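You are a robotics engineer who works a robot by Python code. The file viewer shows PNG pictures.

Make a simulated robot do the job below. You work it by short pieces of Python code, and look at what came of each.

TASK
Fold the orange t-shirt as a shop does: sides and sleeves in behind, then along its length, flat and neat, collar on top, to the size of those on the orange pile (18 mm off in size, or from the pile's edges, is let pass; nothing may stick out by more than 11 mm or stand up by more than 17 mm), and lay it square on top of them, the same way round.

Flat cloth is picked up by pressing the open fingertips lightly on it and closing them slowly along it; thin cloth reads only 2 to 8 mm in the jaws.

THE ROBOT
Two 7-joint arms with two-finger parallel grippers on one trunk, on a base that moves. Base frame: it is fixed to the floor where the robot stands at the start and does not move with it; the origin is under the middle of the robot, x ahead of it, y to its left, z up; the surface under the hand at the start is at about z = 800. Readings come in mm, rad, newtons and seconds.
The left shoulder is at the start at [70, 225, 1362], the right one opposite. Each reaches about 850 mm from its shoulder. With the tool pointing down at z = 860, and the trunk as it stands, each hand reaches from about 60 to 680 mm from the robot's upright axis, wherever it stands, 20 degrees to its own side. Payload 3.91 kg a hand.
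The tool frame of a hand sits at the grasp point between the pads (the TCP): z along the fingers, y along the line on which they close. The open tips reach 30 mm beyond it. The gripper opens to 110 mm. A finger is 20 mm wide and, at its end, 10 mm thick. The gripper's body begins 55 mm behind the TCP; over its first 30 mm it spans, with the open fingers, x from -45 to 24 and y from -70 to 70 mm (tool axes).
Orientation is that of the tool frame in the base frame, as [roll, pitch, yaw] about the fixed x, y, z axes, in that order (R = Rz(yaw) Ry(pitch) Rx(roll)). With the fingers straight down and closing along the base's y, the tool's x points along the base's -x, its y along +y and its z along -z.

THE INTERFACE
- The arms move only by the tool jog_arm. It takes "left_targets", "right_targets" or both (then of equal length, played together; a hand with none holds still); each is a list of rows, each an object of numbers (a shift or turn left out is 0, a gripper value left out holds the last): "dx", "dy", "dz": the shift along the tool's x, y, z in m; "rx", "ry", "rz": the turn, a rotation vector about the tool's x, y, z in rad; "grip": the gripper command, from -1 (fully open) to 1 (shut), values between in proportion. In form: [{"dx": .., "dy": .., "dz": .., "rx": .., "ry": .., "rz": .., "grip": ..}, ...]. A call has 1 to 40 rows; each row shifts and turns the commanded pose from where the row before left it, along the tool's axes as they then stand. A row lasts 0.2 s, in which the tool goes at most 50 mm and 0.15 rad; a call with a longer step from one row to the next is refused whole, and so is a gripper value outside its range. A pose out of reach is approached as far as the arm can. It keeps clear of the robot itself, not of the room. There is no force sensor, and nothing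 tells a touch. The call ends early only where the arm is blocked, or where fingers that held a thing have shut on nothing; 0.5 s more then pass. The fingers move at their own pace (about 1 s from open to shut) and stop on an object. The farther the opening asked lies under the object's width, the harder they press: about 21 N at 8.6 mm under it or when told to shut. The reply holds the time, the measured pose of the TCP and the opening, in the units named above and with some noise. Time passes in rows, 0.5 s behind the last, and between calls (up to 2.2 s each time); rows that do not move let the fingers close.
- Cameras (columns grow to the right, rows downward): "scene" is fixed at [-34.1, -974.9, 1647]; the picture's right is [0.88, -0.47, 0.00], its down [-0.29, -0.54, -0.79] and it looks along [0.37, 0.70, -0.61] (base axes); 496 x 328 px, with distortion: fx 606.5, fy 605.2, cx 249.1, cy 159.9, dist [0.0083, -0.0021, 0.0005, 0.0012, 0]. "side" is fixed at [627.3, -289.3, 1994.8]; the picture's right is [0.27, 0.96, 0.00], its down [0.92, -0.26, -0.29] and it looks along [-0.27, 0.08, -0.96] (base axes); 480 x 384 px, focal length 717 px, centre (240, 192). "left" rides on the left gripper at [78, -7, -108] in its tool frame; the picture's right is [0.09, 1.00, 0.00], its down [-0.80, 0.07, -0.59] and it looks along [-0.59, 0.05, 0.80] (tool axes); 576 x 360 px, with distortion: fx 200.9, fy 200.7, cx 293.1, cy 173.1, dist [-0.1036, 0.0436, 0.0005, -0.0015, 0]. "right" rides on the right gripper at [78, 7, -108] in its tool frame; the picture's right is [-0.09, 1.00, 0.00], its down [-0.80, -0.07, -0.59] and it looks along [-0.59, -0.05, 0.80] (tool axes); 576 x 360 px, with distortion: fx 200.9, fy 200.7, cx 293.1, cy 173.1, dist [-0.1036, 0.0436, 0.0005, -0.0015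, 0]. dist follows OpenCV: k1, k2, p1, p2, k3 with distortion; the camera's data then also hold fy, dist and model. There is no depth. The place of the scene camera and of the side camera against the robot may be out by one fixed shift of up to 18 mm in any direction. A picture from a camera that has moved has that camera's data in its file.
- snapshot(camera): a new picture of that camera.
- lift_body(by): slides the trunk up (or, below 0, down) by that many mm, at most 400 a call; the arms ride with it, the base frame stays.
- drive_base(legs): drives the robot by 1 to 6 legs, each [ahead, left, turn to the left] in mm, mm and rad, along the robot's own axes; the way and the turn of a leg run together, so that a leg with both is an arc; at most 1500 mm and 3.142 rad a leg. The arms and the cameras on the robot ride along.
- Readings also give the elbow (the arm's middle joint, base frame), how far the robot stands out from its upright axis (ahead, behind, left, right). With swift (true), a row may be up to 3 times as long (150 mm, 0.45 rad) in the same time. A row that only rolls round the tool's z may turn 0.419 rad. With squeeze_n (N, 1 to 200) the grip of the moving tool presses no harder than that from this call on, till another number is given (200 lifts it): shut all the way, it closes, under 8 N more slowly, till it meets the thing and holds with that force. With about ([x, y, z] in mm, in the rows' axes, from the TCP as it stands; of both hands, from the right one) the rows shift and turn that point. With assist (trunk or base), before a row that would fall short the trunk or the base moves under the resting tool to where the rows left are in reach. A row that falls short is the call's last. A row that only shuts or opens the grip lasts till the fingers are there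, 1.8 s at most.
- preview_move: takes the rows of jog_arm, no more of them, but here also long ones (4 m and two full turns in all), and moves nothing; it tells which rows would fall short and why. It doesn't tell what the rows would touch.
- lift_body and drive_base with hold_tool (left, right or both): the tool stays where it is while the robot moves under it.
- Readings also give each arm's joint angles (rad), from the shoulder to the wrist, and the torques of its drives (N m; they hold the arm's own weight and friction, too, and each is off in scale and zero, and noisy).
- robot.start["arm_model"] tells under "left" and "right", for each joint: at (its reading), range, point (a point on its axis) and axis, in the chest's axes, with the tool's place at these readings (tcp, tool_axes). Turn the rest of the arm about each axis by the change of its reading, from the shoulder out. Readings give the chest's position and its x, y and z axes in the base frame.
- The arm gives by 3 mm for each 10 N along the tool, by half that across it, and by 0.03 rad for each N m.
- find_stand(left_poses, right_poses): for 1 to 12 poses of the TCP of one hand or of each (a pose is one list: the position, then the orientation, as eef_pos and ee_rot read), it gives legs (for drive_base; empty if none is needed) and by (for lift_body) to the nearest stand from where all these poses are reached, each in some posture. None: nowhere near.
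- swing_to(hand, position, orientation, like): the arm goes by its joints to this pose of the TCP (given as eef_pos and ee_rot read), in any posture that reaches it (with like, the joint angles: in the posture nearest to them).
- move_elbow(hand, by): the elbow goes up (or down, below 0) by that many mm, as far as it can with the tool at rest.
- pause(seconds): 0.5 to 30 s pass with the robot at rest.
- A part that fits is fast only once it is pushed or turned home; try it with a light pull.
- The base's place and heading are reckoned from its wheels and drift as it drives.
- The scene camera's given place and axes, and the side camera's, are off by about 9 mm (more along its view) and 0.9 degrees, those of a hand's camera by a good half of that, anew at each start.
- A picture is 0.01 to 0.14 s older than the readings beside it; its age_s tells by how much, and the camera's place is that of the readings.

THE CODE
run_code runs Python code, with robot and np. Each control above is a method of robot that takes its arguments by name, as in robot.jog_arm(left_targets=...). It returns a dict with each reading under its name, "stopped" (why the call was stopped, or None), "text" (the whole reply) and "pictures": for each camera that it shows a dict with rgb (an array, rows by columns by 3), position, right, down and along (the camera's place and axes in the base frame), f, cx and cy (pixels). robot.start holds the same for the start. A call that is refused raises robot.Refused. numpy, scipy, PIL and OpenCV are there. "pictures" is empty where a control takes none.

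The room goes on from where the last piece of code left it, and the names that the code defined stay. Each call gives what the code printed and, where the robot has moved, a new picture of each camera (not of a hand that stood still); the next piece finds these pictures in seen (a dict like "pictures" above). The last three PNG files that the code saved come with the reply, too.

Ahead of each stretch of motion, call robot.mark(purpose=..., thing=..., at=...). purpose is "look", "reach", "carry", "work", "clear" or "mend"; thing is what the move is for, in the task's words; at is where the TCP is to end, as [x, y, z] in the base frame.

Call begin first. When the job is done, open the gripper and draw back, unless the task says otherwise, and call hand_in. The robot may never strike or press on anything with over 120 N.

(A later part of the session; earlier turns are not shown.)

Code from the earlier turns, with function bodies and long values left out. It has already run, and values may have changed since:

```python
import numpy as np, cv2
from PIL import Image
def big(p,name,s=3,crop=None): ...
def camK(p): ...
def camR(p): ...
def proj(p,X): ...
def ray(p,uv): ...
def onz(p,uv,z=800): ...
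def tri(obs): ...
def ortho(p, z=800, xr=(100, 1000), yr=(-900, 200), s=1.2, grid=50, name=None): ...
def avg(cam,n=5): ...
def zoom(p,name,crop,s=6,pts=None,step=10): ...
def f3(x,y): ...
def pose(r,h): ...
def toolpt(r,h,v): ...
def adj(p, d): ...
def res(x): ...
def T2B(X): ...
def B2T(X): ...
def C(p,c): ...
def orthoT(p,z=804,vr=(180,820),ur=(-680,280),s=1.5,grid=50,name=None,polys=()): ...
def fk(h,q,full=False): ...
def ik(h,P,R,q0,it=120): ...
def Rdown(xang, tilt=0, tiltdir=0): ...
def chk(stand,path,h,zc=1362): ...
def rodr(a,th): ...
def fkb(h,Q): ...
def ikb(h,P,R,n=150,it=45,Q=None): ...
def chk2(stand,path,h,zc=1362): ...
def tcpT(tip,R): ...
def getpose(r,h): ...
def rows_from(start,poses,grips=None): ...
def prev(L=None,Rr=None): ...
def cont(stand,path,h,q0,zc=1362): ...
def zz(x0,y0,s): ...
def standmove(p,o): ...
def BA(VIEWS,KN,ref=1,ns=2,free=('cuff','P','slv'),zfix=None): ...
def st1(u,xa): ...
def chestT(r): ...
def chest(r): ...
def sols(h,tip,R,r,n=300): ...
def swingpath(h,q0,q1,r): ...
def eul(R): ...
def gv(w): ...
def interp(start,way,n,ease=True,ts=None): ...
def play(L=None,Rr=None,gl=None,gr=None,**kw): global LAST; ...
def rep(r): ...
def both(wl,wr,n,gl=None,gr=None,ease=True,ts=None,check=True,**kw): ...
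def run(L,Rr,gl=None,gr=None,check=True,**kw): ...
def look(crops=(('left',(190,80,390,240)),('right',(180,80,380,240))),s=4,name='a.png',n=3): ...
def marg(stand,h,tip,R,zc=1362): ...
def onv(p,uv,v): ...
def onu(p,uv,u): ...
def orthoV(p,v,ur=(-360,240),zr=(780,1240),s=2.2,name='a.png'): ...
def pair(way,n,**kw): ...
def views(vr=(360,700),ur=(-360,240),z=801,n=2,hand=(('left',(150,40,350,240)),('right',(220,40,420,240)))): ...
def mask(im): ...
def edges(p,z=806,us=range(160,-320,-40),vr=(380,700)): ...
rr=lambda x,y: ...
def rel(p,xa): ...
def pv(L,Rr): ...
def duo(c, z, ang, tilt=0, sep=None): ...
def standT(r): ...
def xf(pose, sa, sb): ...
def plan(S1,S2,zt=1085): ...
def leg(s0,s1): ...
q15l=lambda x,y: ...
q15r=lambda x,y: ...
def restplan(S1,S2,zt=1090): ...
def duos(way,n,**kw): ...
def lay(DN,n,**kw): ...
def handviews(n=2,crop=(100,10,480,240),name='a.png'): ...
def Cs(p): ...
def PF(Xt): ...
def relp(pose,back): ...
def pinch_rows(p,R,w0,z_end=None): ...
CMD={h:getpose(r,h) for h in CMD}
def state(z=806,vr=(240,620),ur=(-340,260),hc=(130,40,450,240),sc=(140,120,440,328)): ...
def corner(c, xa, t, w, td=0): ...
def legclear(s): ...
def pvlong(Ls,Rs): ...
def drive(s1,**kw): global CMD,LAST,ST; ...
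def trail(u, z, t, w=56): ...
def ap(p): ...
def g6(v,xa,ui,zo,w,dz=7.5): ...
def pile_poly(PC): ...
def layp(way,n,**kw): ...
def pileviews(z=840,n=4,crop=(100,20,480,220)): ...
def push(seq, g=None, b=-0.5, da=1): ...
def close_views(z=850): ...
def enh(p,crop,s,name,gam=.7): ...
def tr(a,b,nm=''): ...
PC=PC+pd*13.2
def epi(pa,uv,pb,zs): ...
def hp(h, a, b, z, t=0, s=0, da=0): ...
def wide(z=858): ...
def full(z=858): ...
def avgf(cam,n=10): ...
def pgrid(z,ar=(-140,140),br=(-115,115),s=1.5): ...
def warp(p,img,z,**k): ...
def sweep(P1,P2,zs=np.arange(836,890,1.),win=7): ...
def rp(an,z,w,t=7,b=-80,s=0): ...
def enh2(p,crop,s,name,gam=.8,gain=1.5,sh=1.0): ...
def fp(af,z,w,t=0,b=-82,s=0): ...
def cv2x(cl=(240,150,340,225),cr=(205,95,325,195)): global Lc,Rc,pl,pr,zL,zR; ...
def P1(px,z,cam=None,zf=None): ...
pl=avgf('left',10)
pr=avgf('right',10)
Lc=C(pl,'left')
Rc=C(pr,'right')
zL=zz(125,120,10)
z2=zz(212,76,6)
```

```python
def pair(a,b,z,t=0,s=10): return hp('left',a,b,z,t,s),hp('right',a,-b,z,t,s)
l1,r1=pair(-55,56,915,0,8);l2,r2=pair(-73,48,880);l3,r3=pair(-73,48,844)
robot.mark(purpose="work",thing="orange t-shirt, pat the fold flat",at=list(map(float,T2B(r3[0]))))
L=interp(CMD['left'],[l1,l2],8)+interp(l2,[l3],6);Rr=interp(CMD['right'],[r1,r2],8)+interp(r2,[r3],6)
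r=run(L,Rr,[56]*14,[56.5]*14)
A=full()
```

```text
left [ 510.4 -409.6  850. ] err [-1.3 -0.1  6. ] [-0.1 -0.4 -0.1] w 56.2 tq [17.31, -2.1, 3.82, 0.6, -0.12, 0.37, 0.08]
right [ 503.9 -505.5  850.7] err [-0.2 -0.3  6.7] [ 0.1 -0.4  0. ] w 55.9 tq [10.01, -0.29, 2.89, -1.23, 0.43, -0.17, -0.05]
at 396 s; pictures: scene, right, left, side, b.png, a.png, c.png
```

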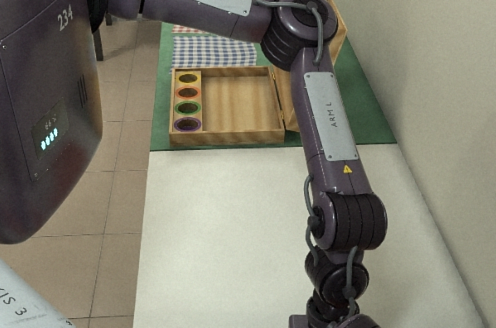

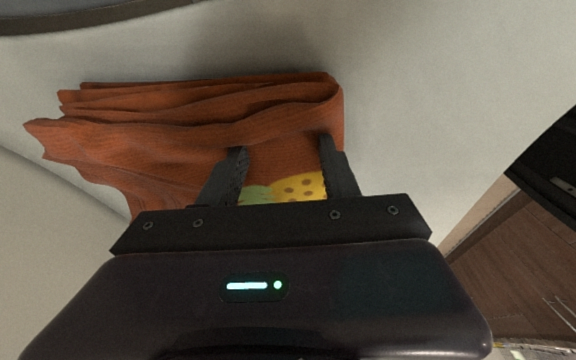

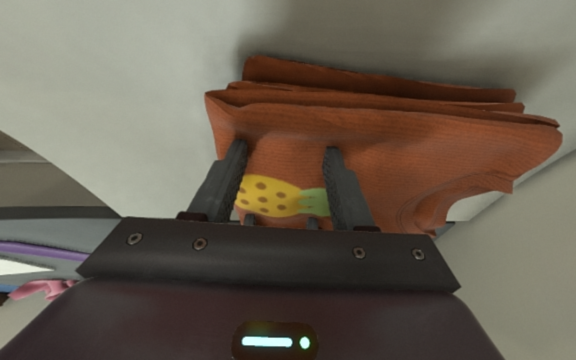

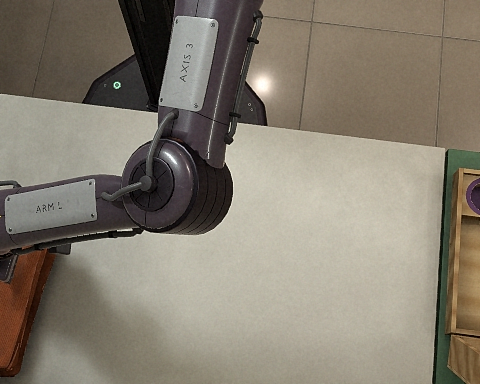

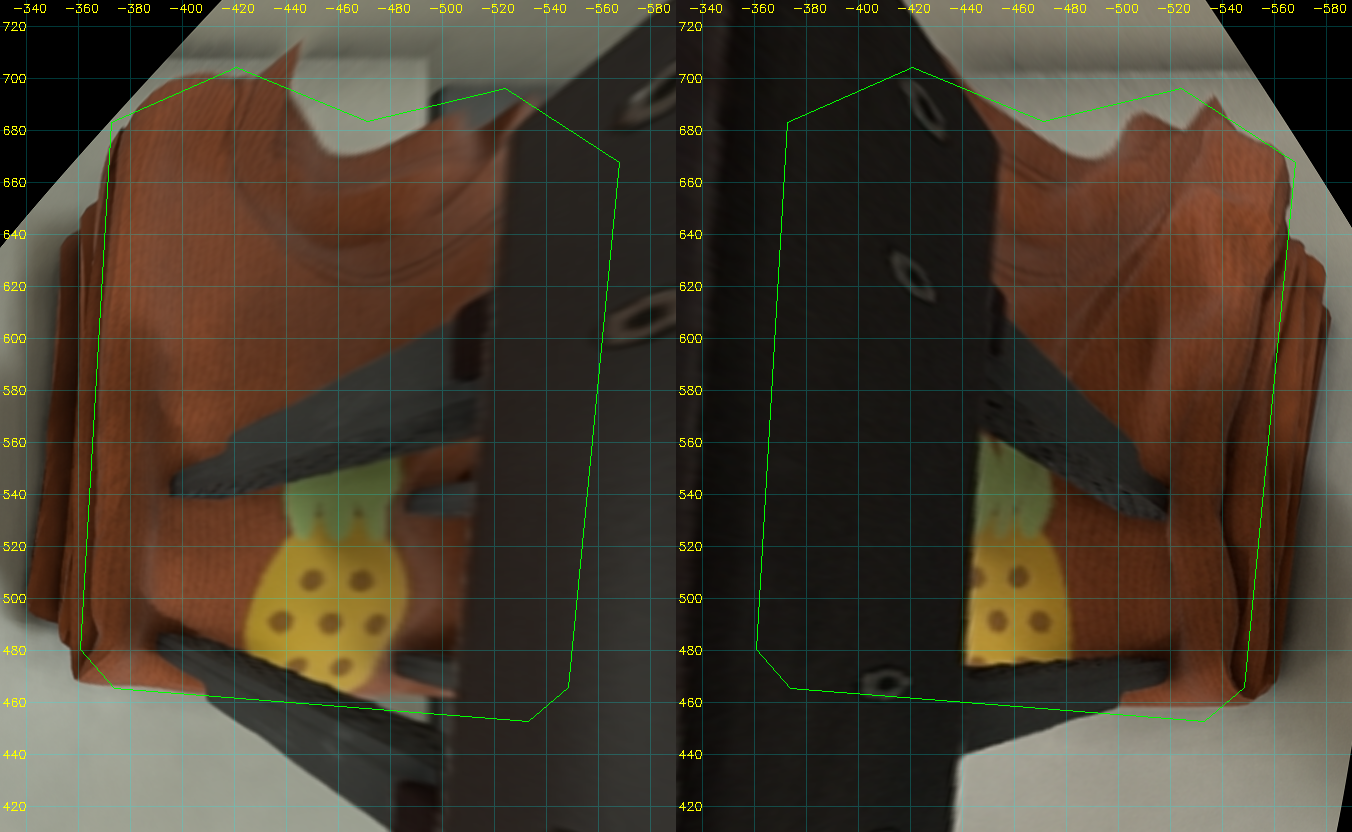

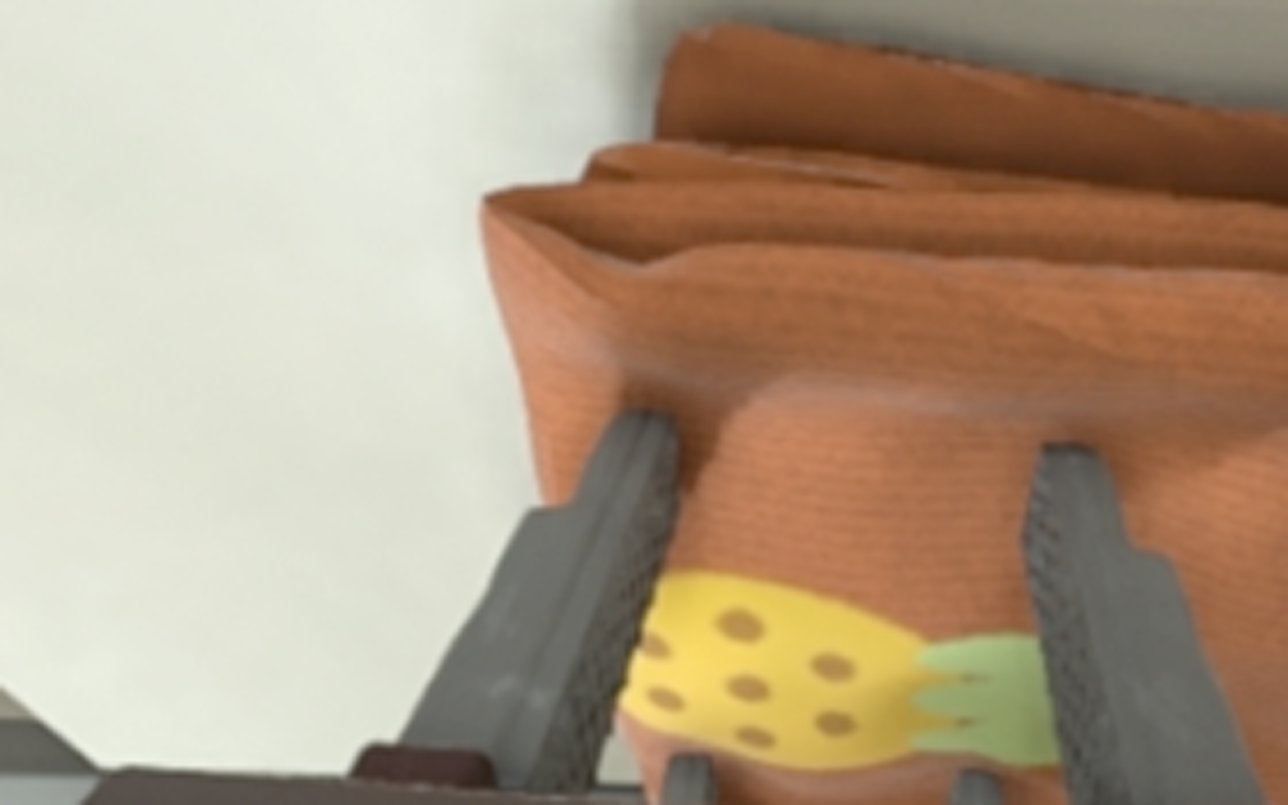

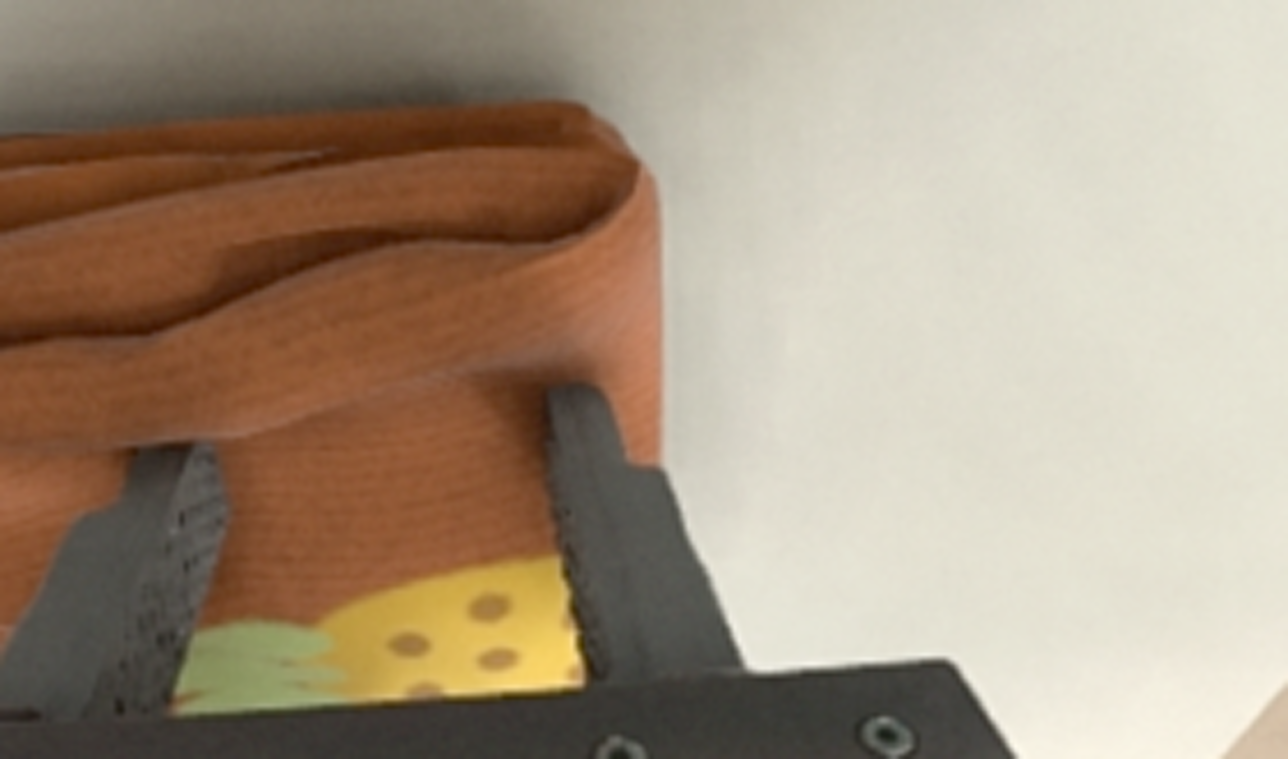

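```python
l4,r4=pair(-73,48,878);l5,r5=pair(-25,80,975,0,4)
robot.mark(purpose="clear",thing="orange t-shirt",at=list(map(float,T2B(r5[0]))))
L=interp(CMD['left'],[l4],4)+interp(l4,[l5],6);Rr=interp(CMD['right'],[r4],4)+interp(r4,[r5],6)
r=run(L,Rr,[56]*4+[110]*6,[56.5]*4+[110]*6)
pl=avgf('left',10);pr=avgf('right',10)
enh2(pl,(180,50,420,215),5.4,'a.png',gain=1.5,sh=.5);enh2(pr,(170,50,410,215),5.4,'c.png',gain=1.5,sh=.5)
Lc=C(pl,'left');Rc=C(pr,'right');zL=zz(180,50,5.4);zR=zz(170,50,5.4)
ims=[orthoT(c,z=860,vr=(410,730),ur=(-590,-330),s=2.6,grid=20,polys=[pile_poly(PC)]) for c in (Lc,Rc)]
Image.fromarray(np.hstack(ims)).save('b.png')
```

```text
left [ 561.3 -381.2  975.1] err [-0.8  0.1  0.1] [-0.1 -0.  -0.1] w 109.9 tq [25.62, -0.73, 7.11, -0.71, 0.08, -0.11, 0.0]
right [ 550.2 -540.4  975.1] err [0.7 0.5 0.1] [ 0.1 -0.1  0.1] w 109.9 tq [16.56, 0.32, 6.76, -1.56, 0.09, 0.01, 0.03]
at 399 s; pictures: scene, right, left, side, a.png, c.png, b.png
```

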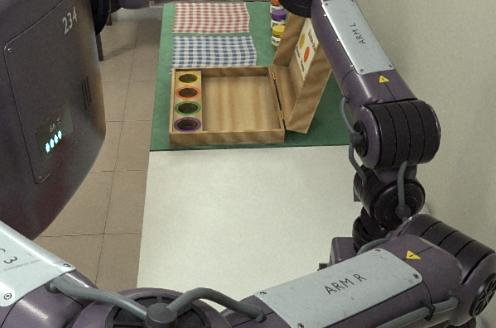

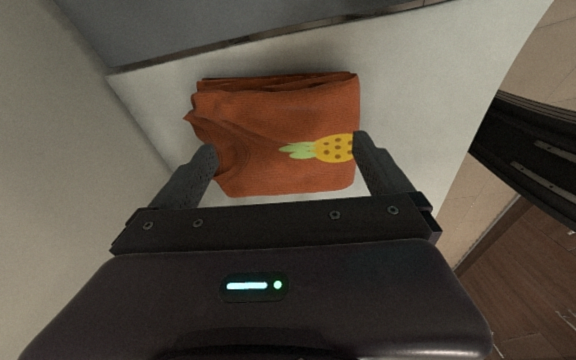

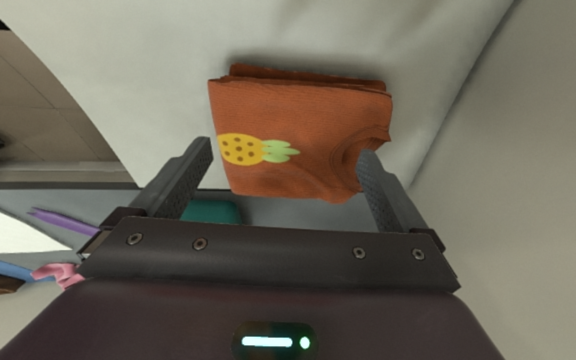

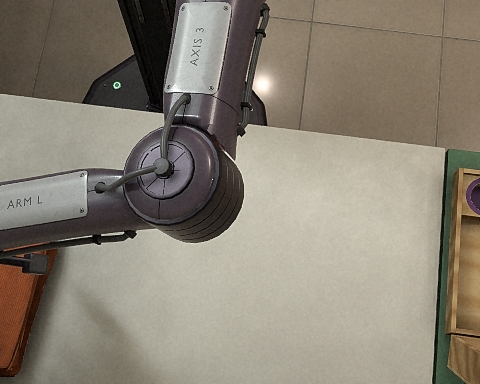

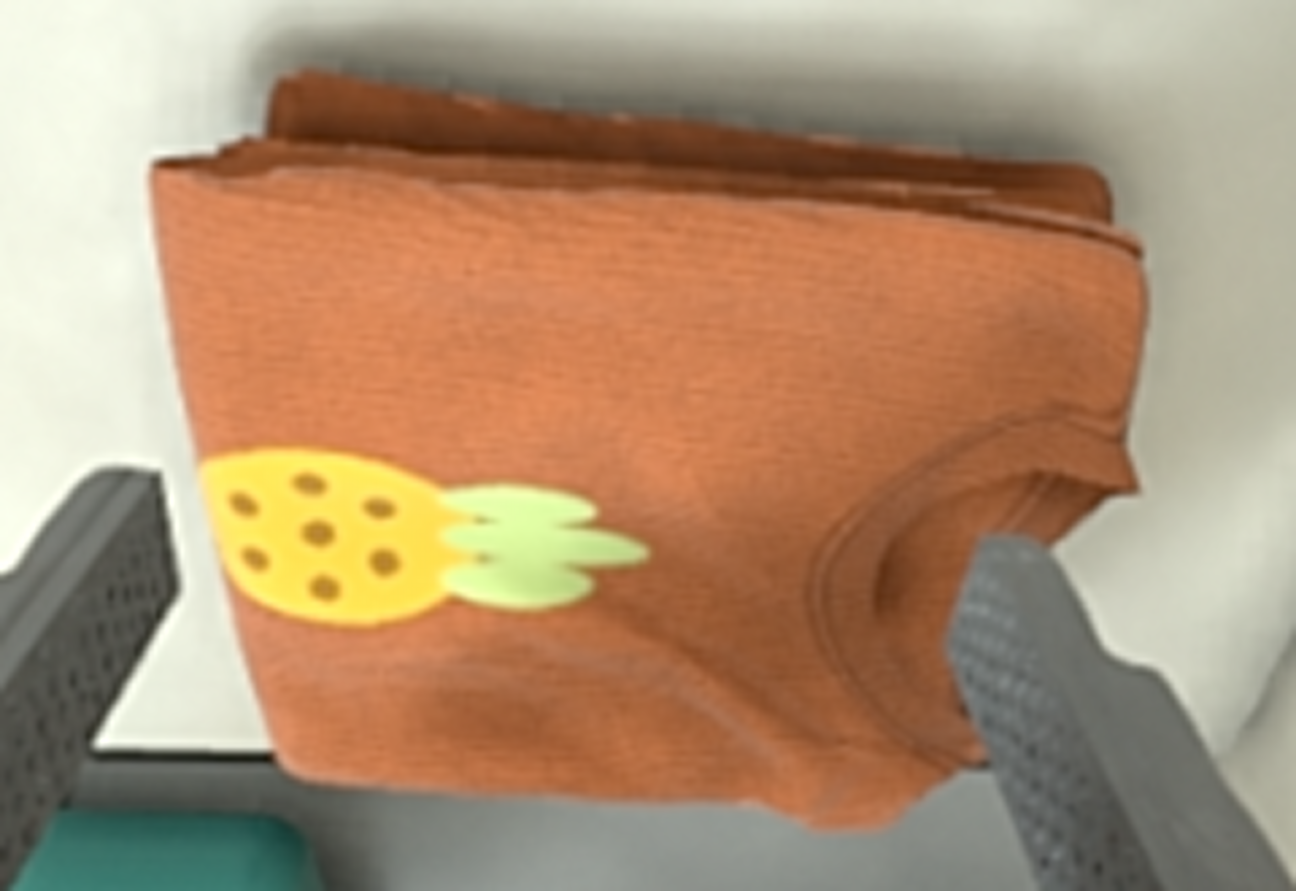

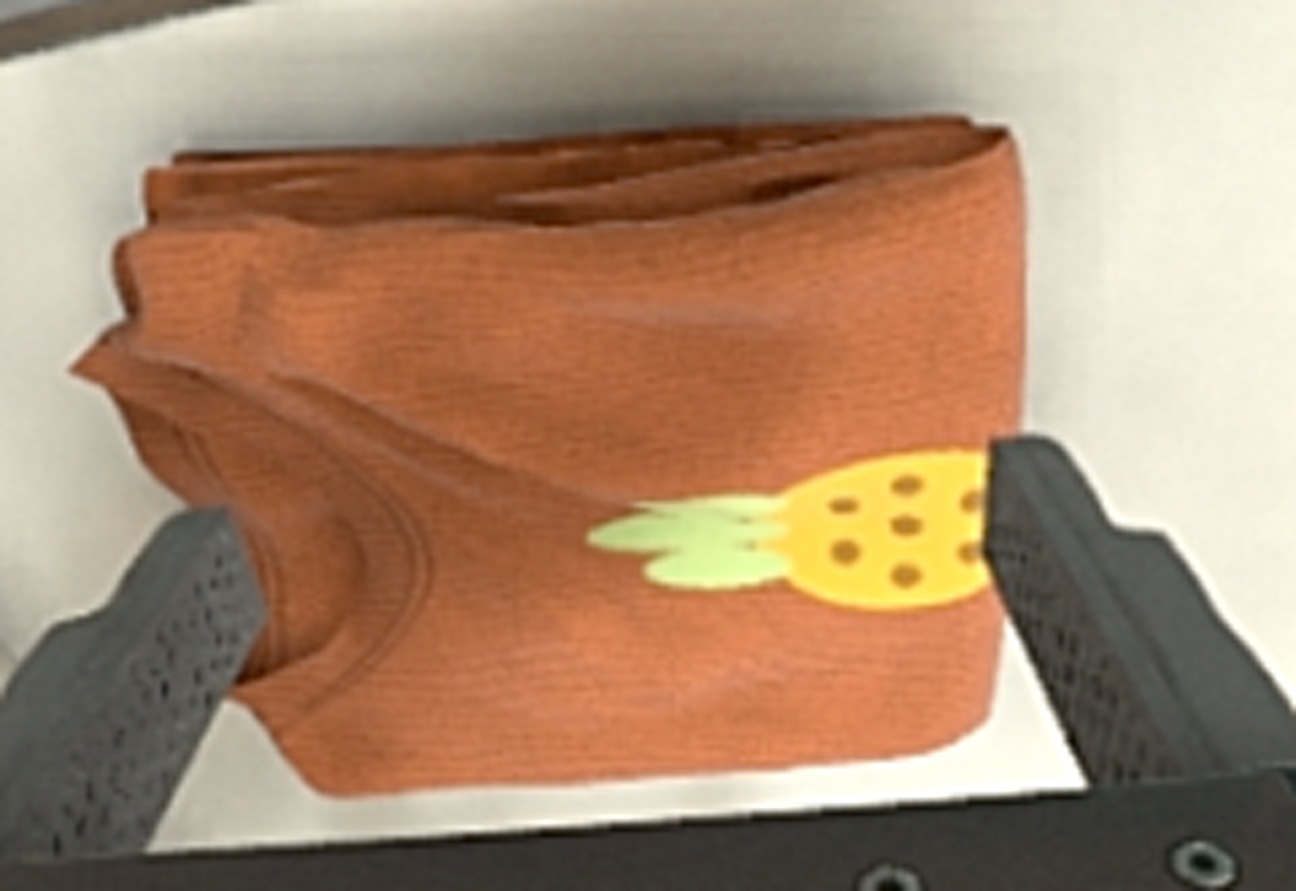

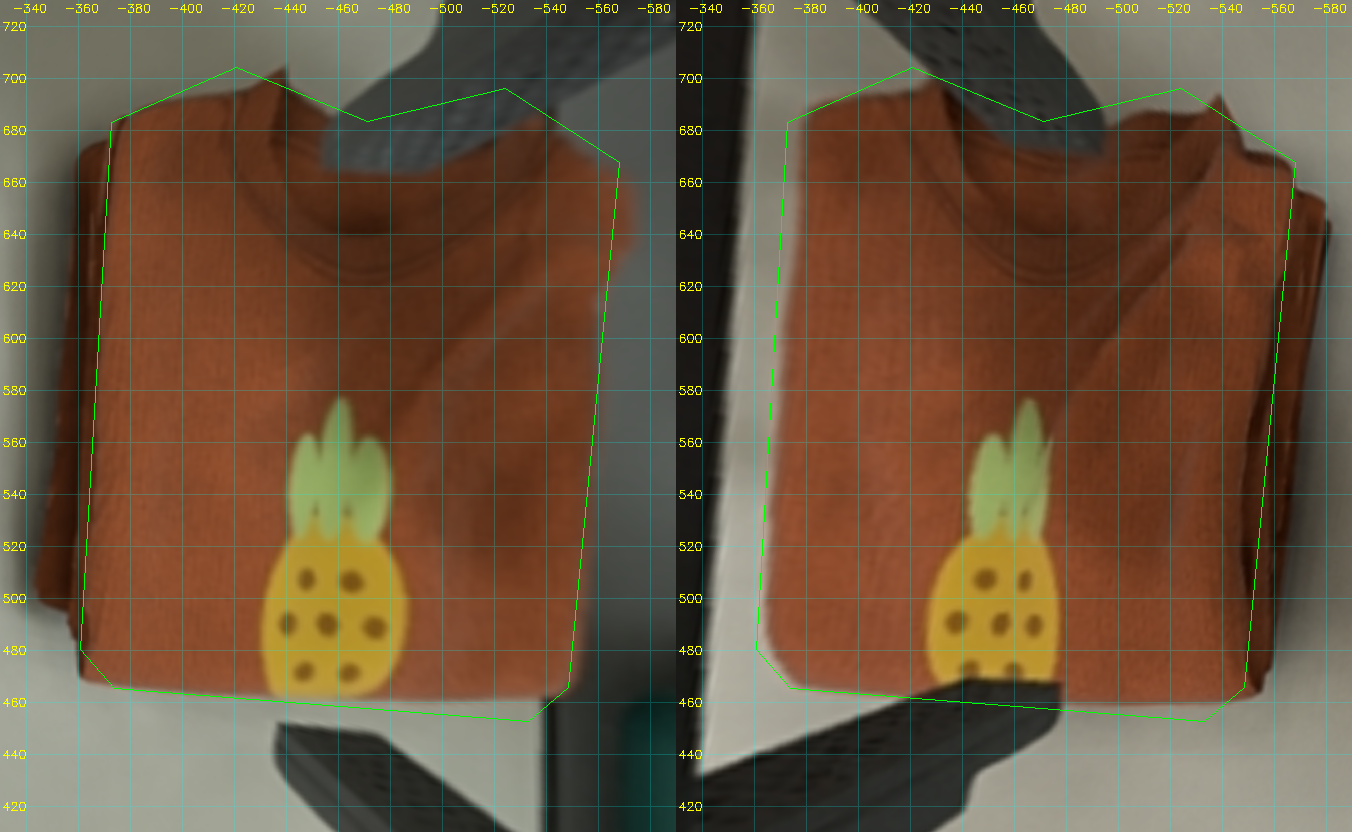

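```python
for a,b,n in (((310,484),(905,575),'dot'),((318,533),(905,524),'dot'),((324,587),(906,485),'dot'),((380,508),(845,551),'dot'),((384,562),(843,505),'dot'),((243,503),(973,553),'dot'),((255,559),(975,500),'dot'),((650,552),(587,540),'leaf tip'),((597,511),(644,571),'leaf L'),((592,584),(630,503),'leaf R'),((1138,490),(228,692),'collar tip L'),((1140,252),(318,793),'shoulder L'),((900,815),(140,235),'shoulder R'),((815,600),(425,565),'collar seam')): tr(a,b,n)
print('left top');
for px in ((152,168),(300,168),(600,188),(900,208),(1140,252)): print(P1(px,855))
print('right top')
for px in ((140,235),(300,225),(600,228),(800,197),(1010,135)): print(P1(px,855,Rc,zR))
print('fold (z852)')
for px in ((152,175),(170,320),(200,470),(240,620),(275,750)): print(P1(px,852))
for px in ((1018,150),(1026,280),(1022,420),(1000,620),(990,700)): print(P1(px,852,Rc,zR))
print('pile bottom');print(P1((310,70),808),P1((1100,170),808),P1((178,157),808,Rc,zR),P1((960,117),808,Rc,zR))
```

```text
dot [-91.1  16.5 861.9] [[0.1, -0.0], [0.1, 0.0]]
dot [-90.8   0.4 860.3] [[0.1, -0.0], [0.1, 0.0]]
dot [-89.6 -14.4 864.3] [[0.1, -0.0], [0.1, 0.0]]
dot [-74.4   8.8 859. ] [[-0.0, -0.0], [-0.0, -0.0]]
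dot [-73.7  -7.4 860.6] [[0.1, 0.0], [0.1, 0.0]]
dot [-109.2    9.9  862.8] [[-0.2, 0.0], [-0.2, -0.0]]
dot [-108.2   -7.5  863.1] [[-0.2, 0.0], [-0.2, -0.0]]
leaf tip [ -2.9  -0.3 856.8] [[-0.1, -0.0], [-0.1, 0.0]]
leaf L [-17.9  11.5 857. ] [[0.1, 0.0], [0.1, -0.0]]
leaf R [-17.  -11.8 857.9] [[0.4, 0.1], [0.4, -0.0]]
collar tip L [114.5  37.9 865.9] [[-1.5, -0.6], [-1.3, 0.5]]
shoulder L [101.2  92.4 856. ] [[1.6, 0.5], [1.0, -0.4]]
shoulder R [ 90.  -96.4 858.7] [[-0.9, -0.4], [-1.4, 0.4]]
collar seam [ 41.   -3.8 867.7] [[-0.5, -0.1], [-0.5, 0.1]]
left top
[-121.    90.5  855. ]
[-88.6  92.6 855. ]
[-23.8  93.4 855. ]
[ 42.2  95.7 855. ]
[ 99.4  92.4 855. ]
right top
[ 89.8 -95.6 855. ]
[ 51.4 -93.2 855. ]
[-17.9 -84.9 855. ]
[-64.2 -87.8 855. ]
[-111.4  -97.8  855. ]
fold (z852)
[-122.4   88.   852. ]
[-123.9   53.9  852. ]
[-122.9   12.2  852. ]
[-119.1  -38.4  852. ]
[-115.2  -92.6  852. ]
[-114.4  -93.6  852. ]
[-119.3  -62.6  852. ]
[-122.2  -24.2  852. ]
[-123.    43.4  852. ]
[-123.2   76.4  852. ]
pile bottom
[-96.3 101.9 808. ] [105.   97.4 808. ] [  95.5 -101.5  808. ] [-111.1  -90.8  808. ]
at 399 s; pictures: none, as the robot has not moved
```

```python
pl=avgf('left',16);pr=avgf('right',16)
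Lc=C(pl,'left');Rc=C(pr,'right')
Z,S=sweep(Lc,Rc,zs=np.arange(846,884,1.),win=9)
print(Z.shape)
st=max(1,Z.shape[0]//18)
for i in range(0,Z.shape[0],st):
    print(' '.join(('%3d'%Z[i,j] if S[i,j]>.35 else '  .') for j in range(0,Z.shape[1],st)))
```

```text
(420, 345)
  .   .   .   .   .   .   .   .   .   .   .   .   . 864 858
853   . 859   .   .   .   .   .   .   .   .   .   .   .   .
  .   . 861 862 863   . 867   .   .   .   .   .   . 860 855
846 856   . 862 858   . 869   .   .   .   . 860   . 860 855
846 846   .   . 856 856 855   .   .   . 860 861 863   .   .
868 846 873 858 856 856 855 853 855 859 859 846   .   .   .
868 873 873 857 856 857 856 856 857 858 859 868   .   .   .
869 847 873   . 857   .   . 857 859   . 868 870 872   . 848
869 872 873 878   . 860 862   . 847 867 867   .   .   . 858
870 873 873   . 861 861 862 857 857 866 867   . 868   .   .
870 873 873   .   . 862 858 857 857 883   . 863   .   . 864
870 870 874 878   .   . 858 857 876 865   . 861 882 846   .
871 870 874 877   .   . 859 858 865 865   . 866 874   . 853
871 871 874   . 859 862 860 859 864 865   . 861   . 866 859
871 871 873   . 859 863 862 859 861 867 867 863   .   . 859
  . 875 875 862 860 863 863 861 873 866 866 861   .   .   .
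854 854 854 861 867 863 863   . 875 864   . 852 852   . 861
  . 852 850 857 855 864   .   .   .   . 852 851 851 848   .
857 850 848   .   .   .   .   .   .   .   . 850 850   .   .
at 399 s; pictures: none, as the robot has not moved
```

```python
l6=hp('left',-150,125,1030,10,8);r6=hp('right',-150,-110,1030,10,8)
robot.mark(purpose="clear",thing="orange t-shirt",at=list(map(float,T2B(r6[0]))))
r=both([l6],[r6],8,[110]*8,[110]*8)
pl=avgf('left',8);pr=avgf('right',8)
enh2(pl,(220,50,480,230),5,'a.png',gain=1.5,sh=.5);enh2(pr,(110,50,370,230),5,'c.png',gain=1.5,sh=.5)
```

```text
left [ 439.6 -326.7 1029.9] err [-1.4 -0.1 -0.1] [ 0.1  0.3 -0. ] w 109.9 tq [18.64, -0.74, 6.84, -0.16, 0.11, -0.38, 0.05]
right [ 421.9 -561.4 1029. ] err [-0.6 -0.5 -1. ] [0.1 0.1 0. ] w 109.9 tq [10.82, 0.47, 6.51, -0.77, 0.51, -0.22, -0.1]
at 402 s; pictures: scene, right, left, side, a.png, c.png
```

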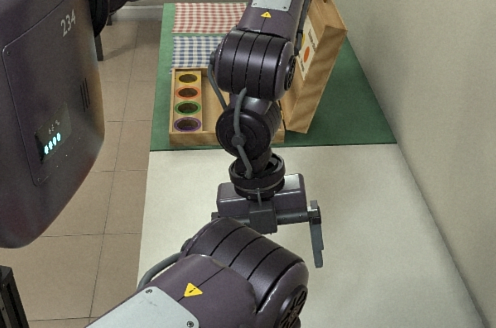

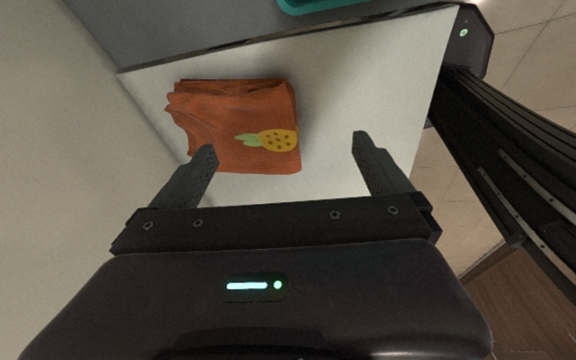

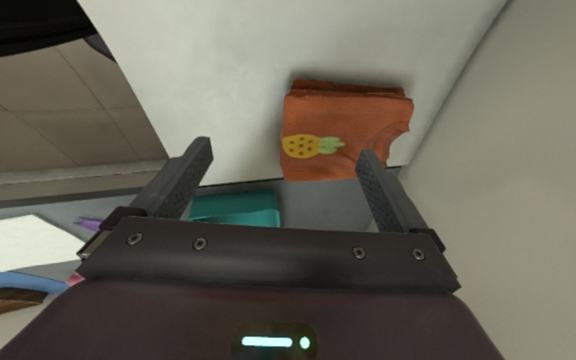

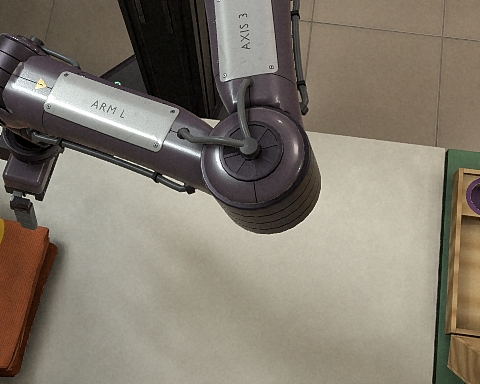

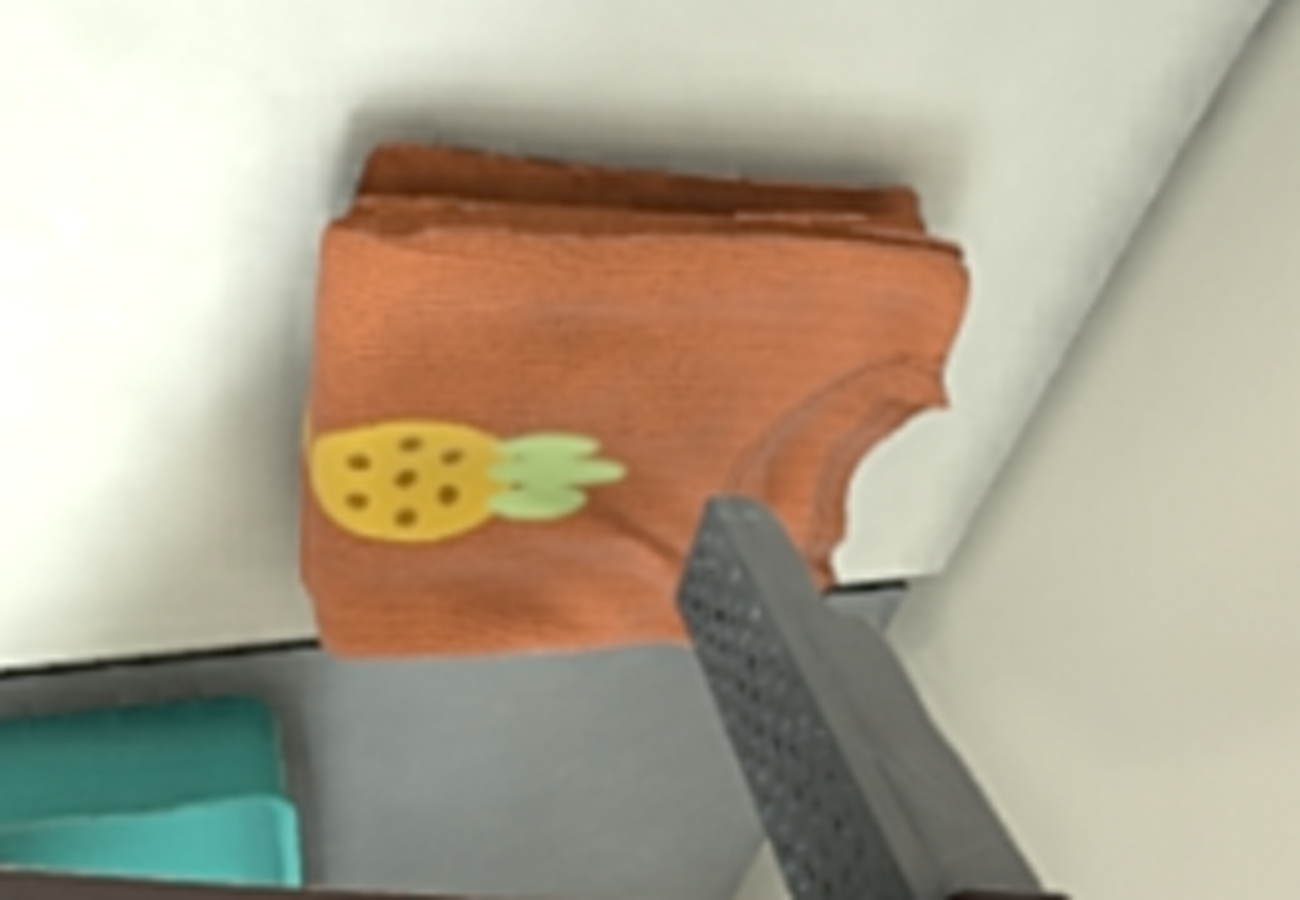

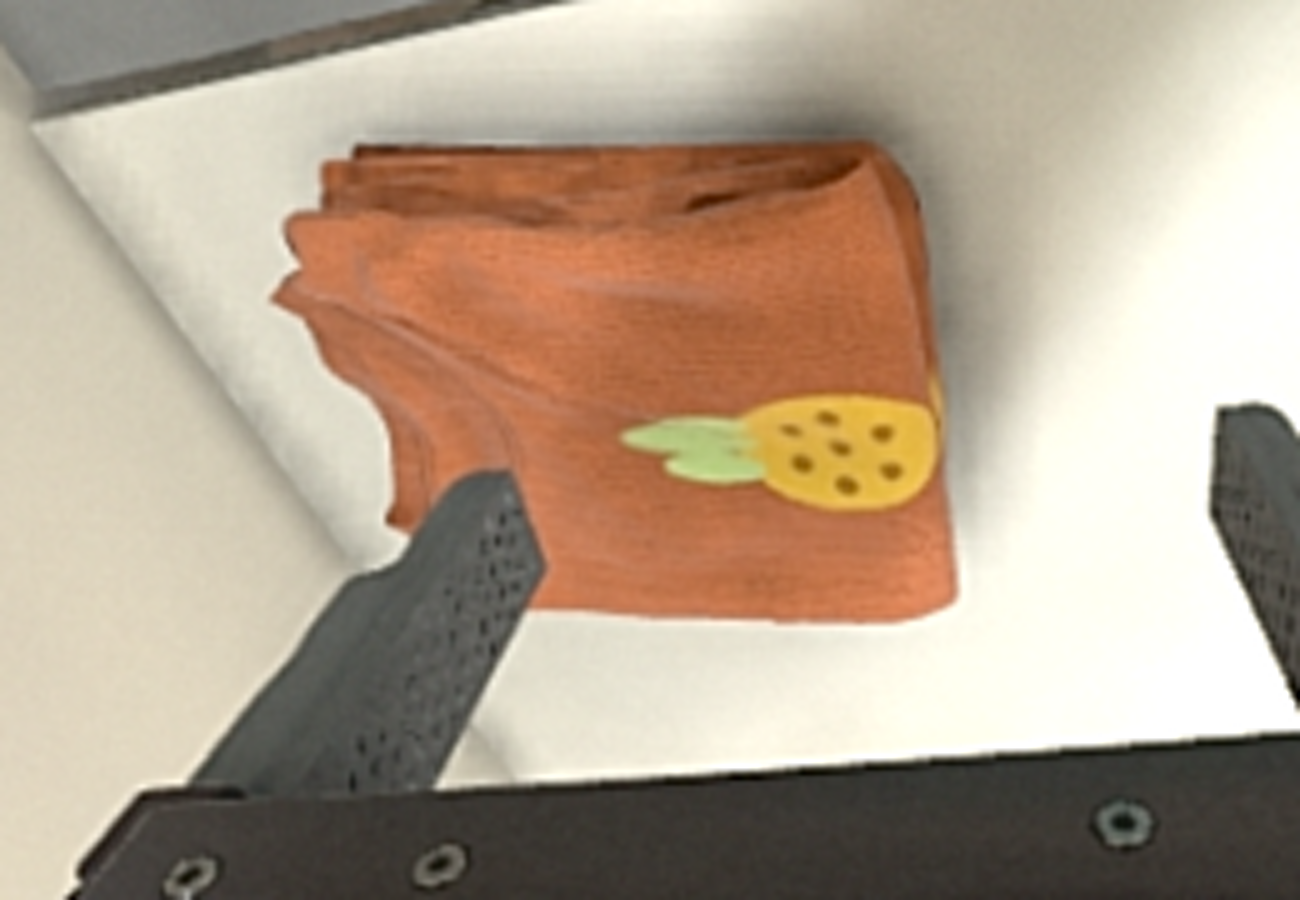

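Request:
hand_in()

```text
Handed in.
```

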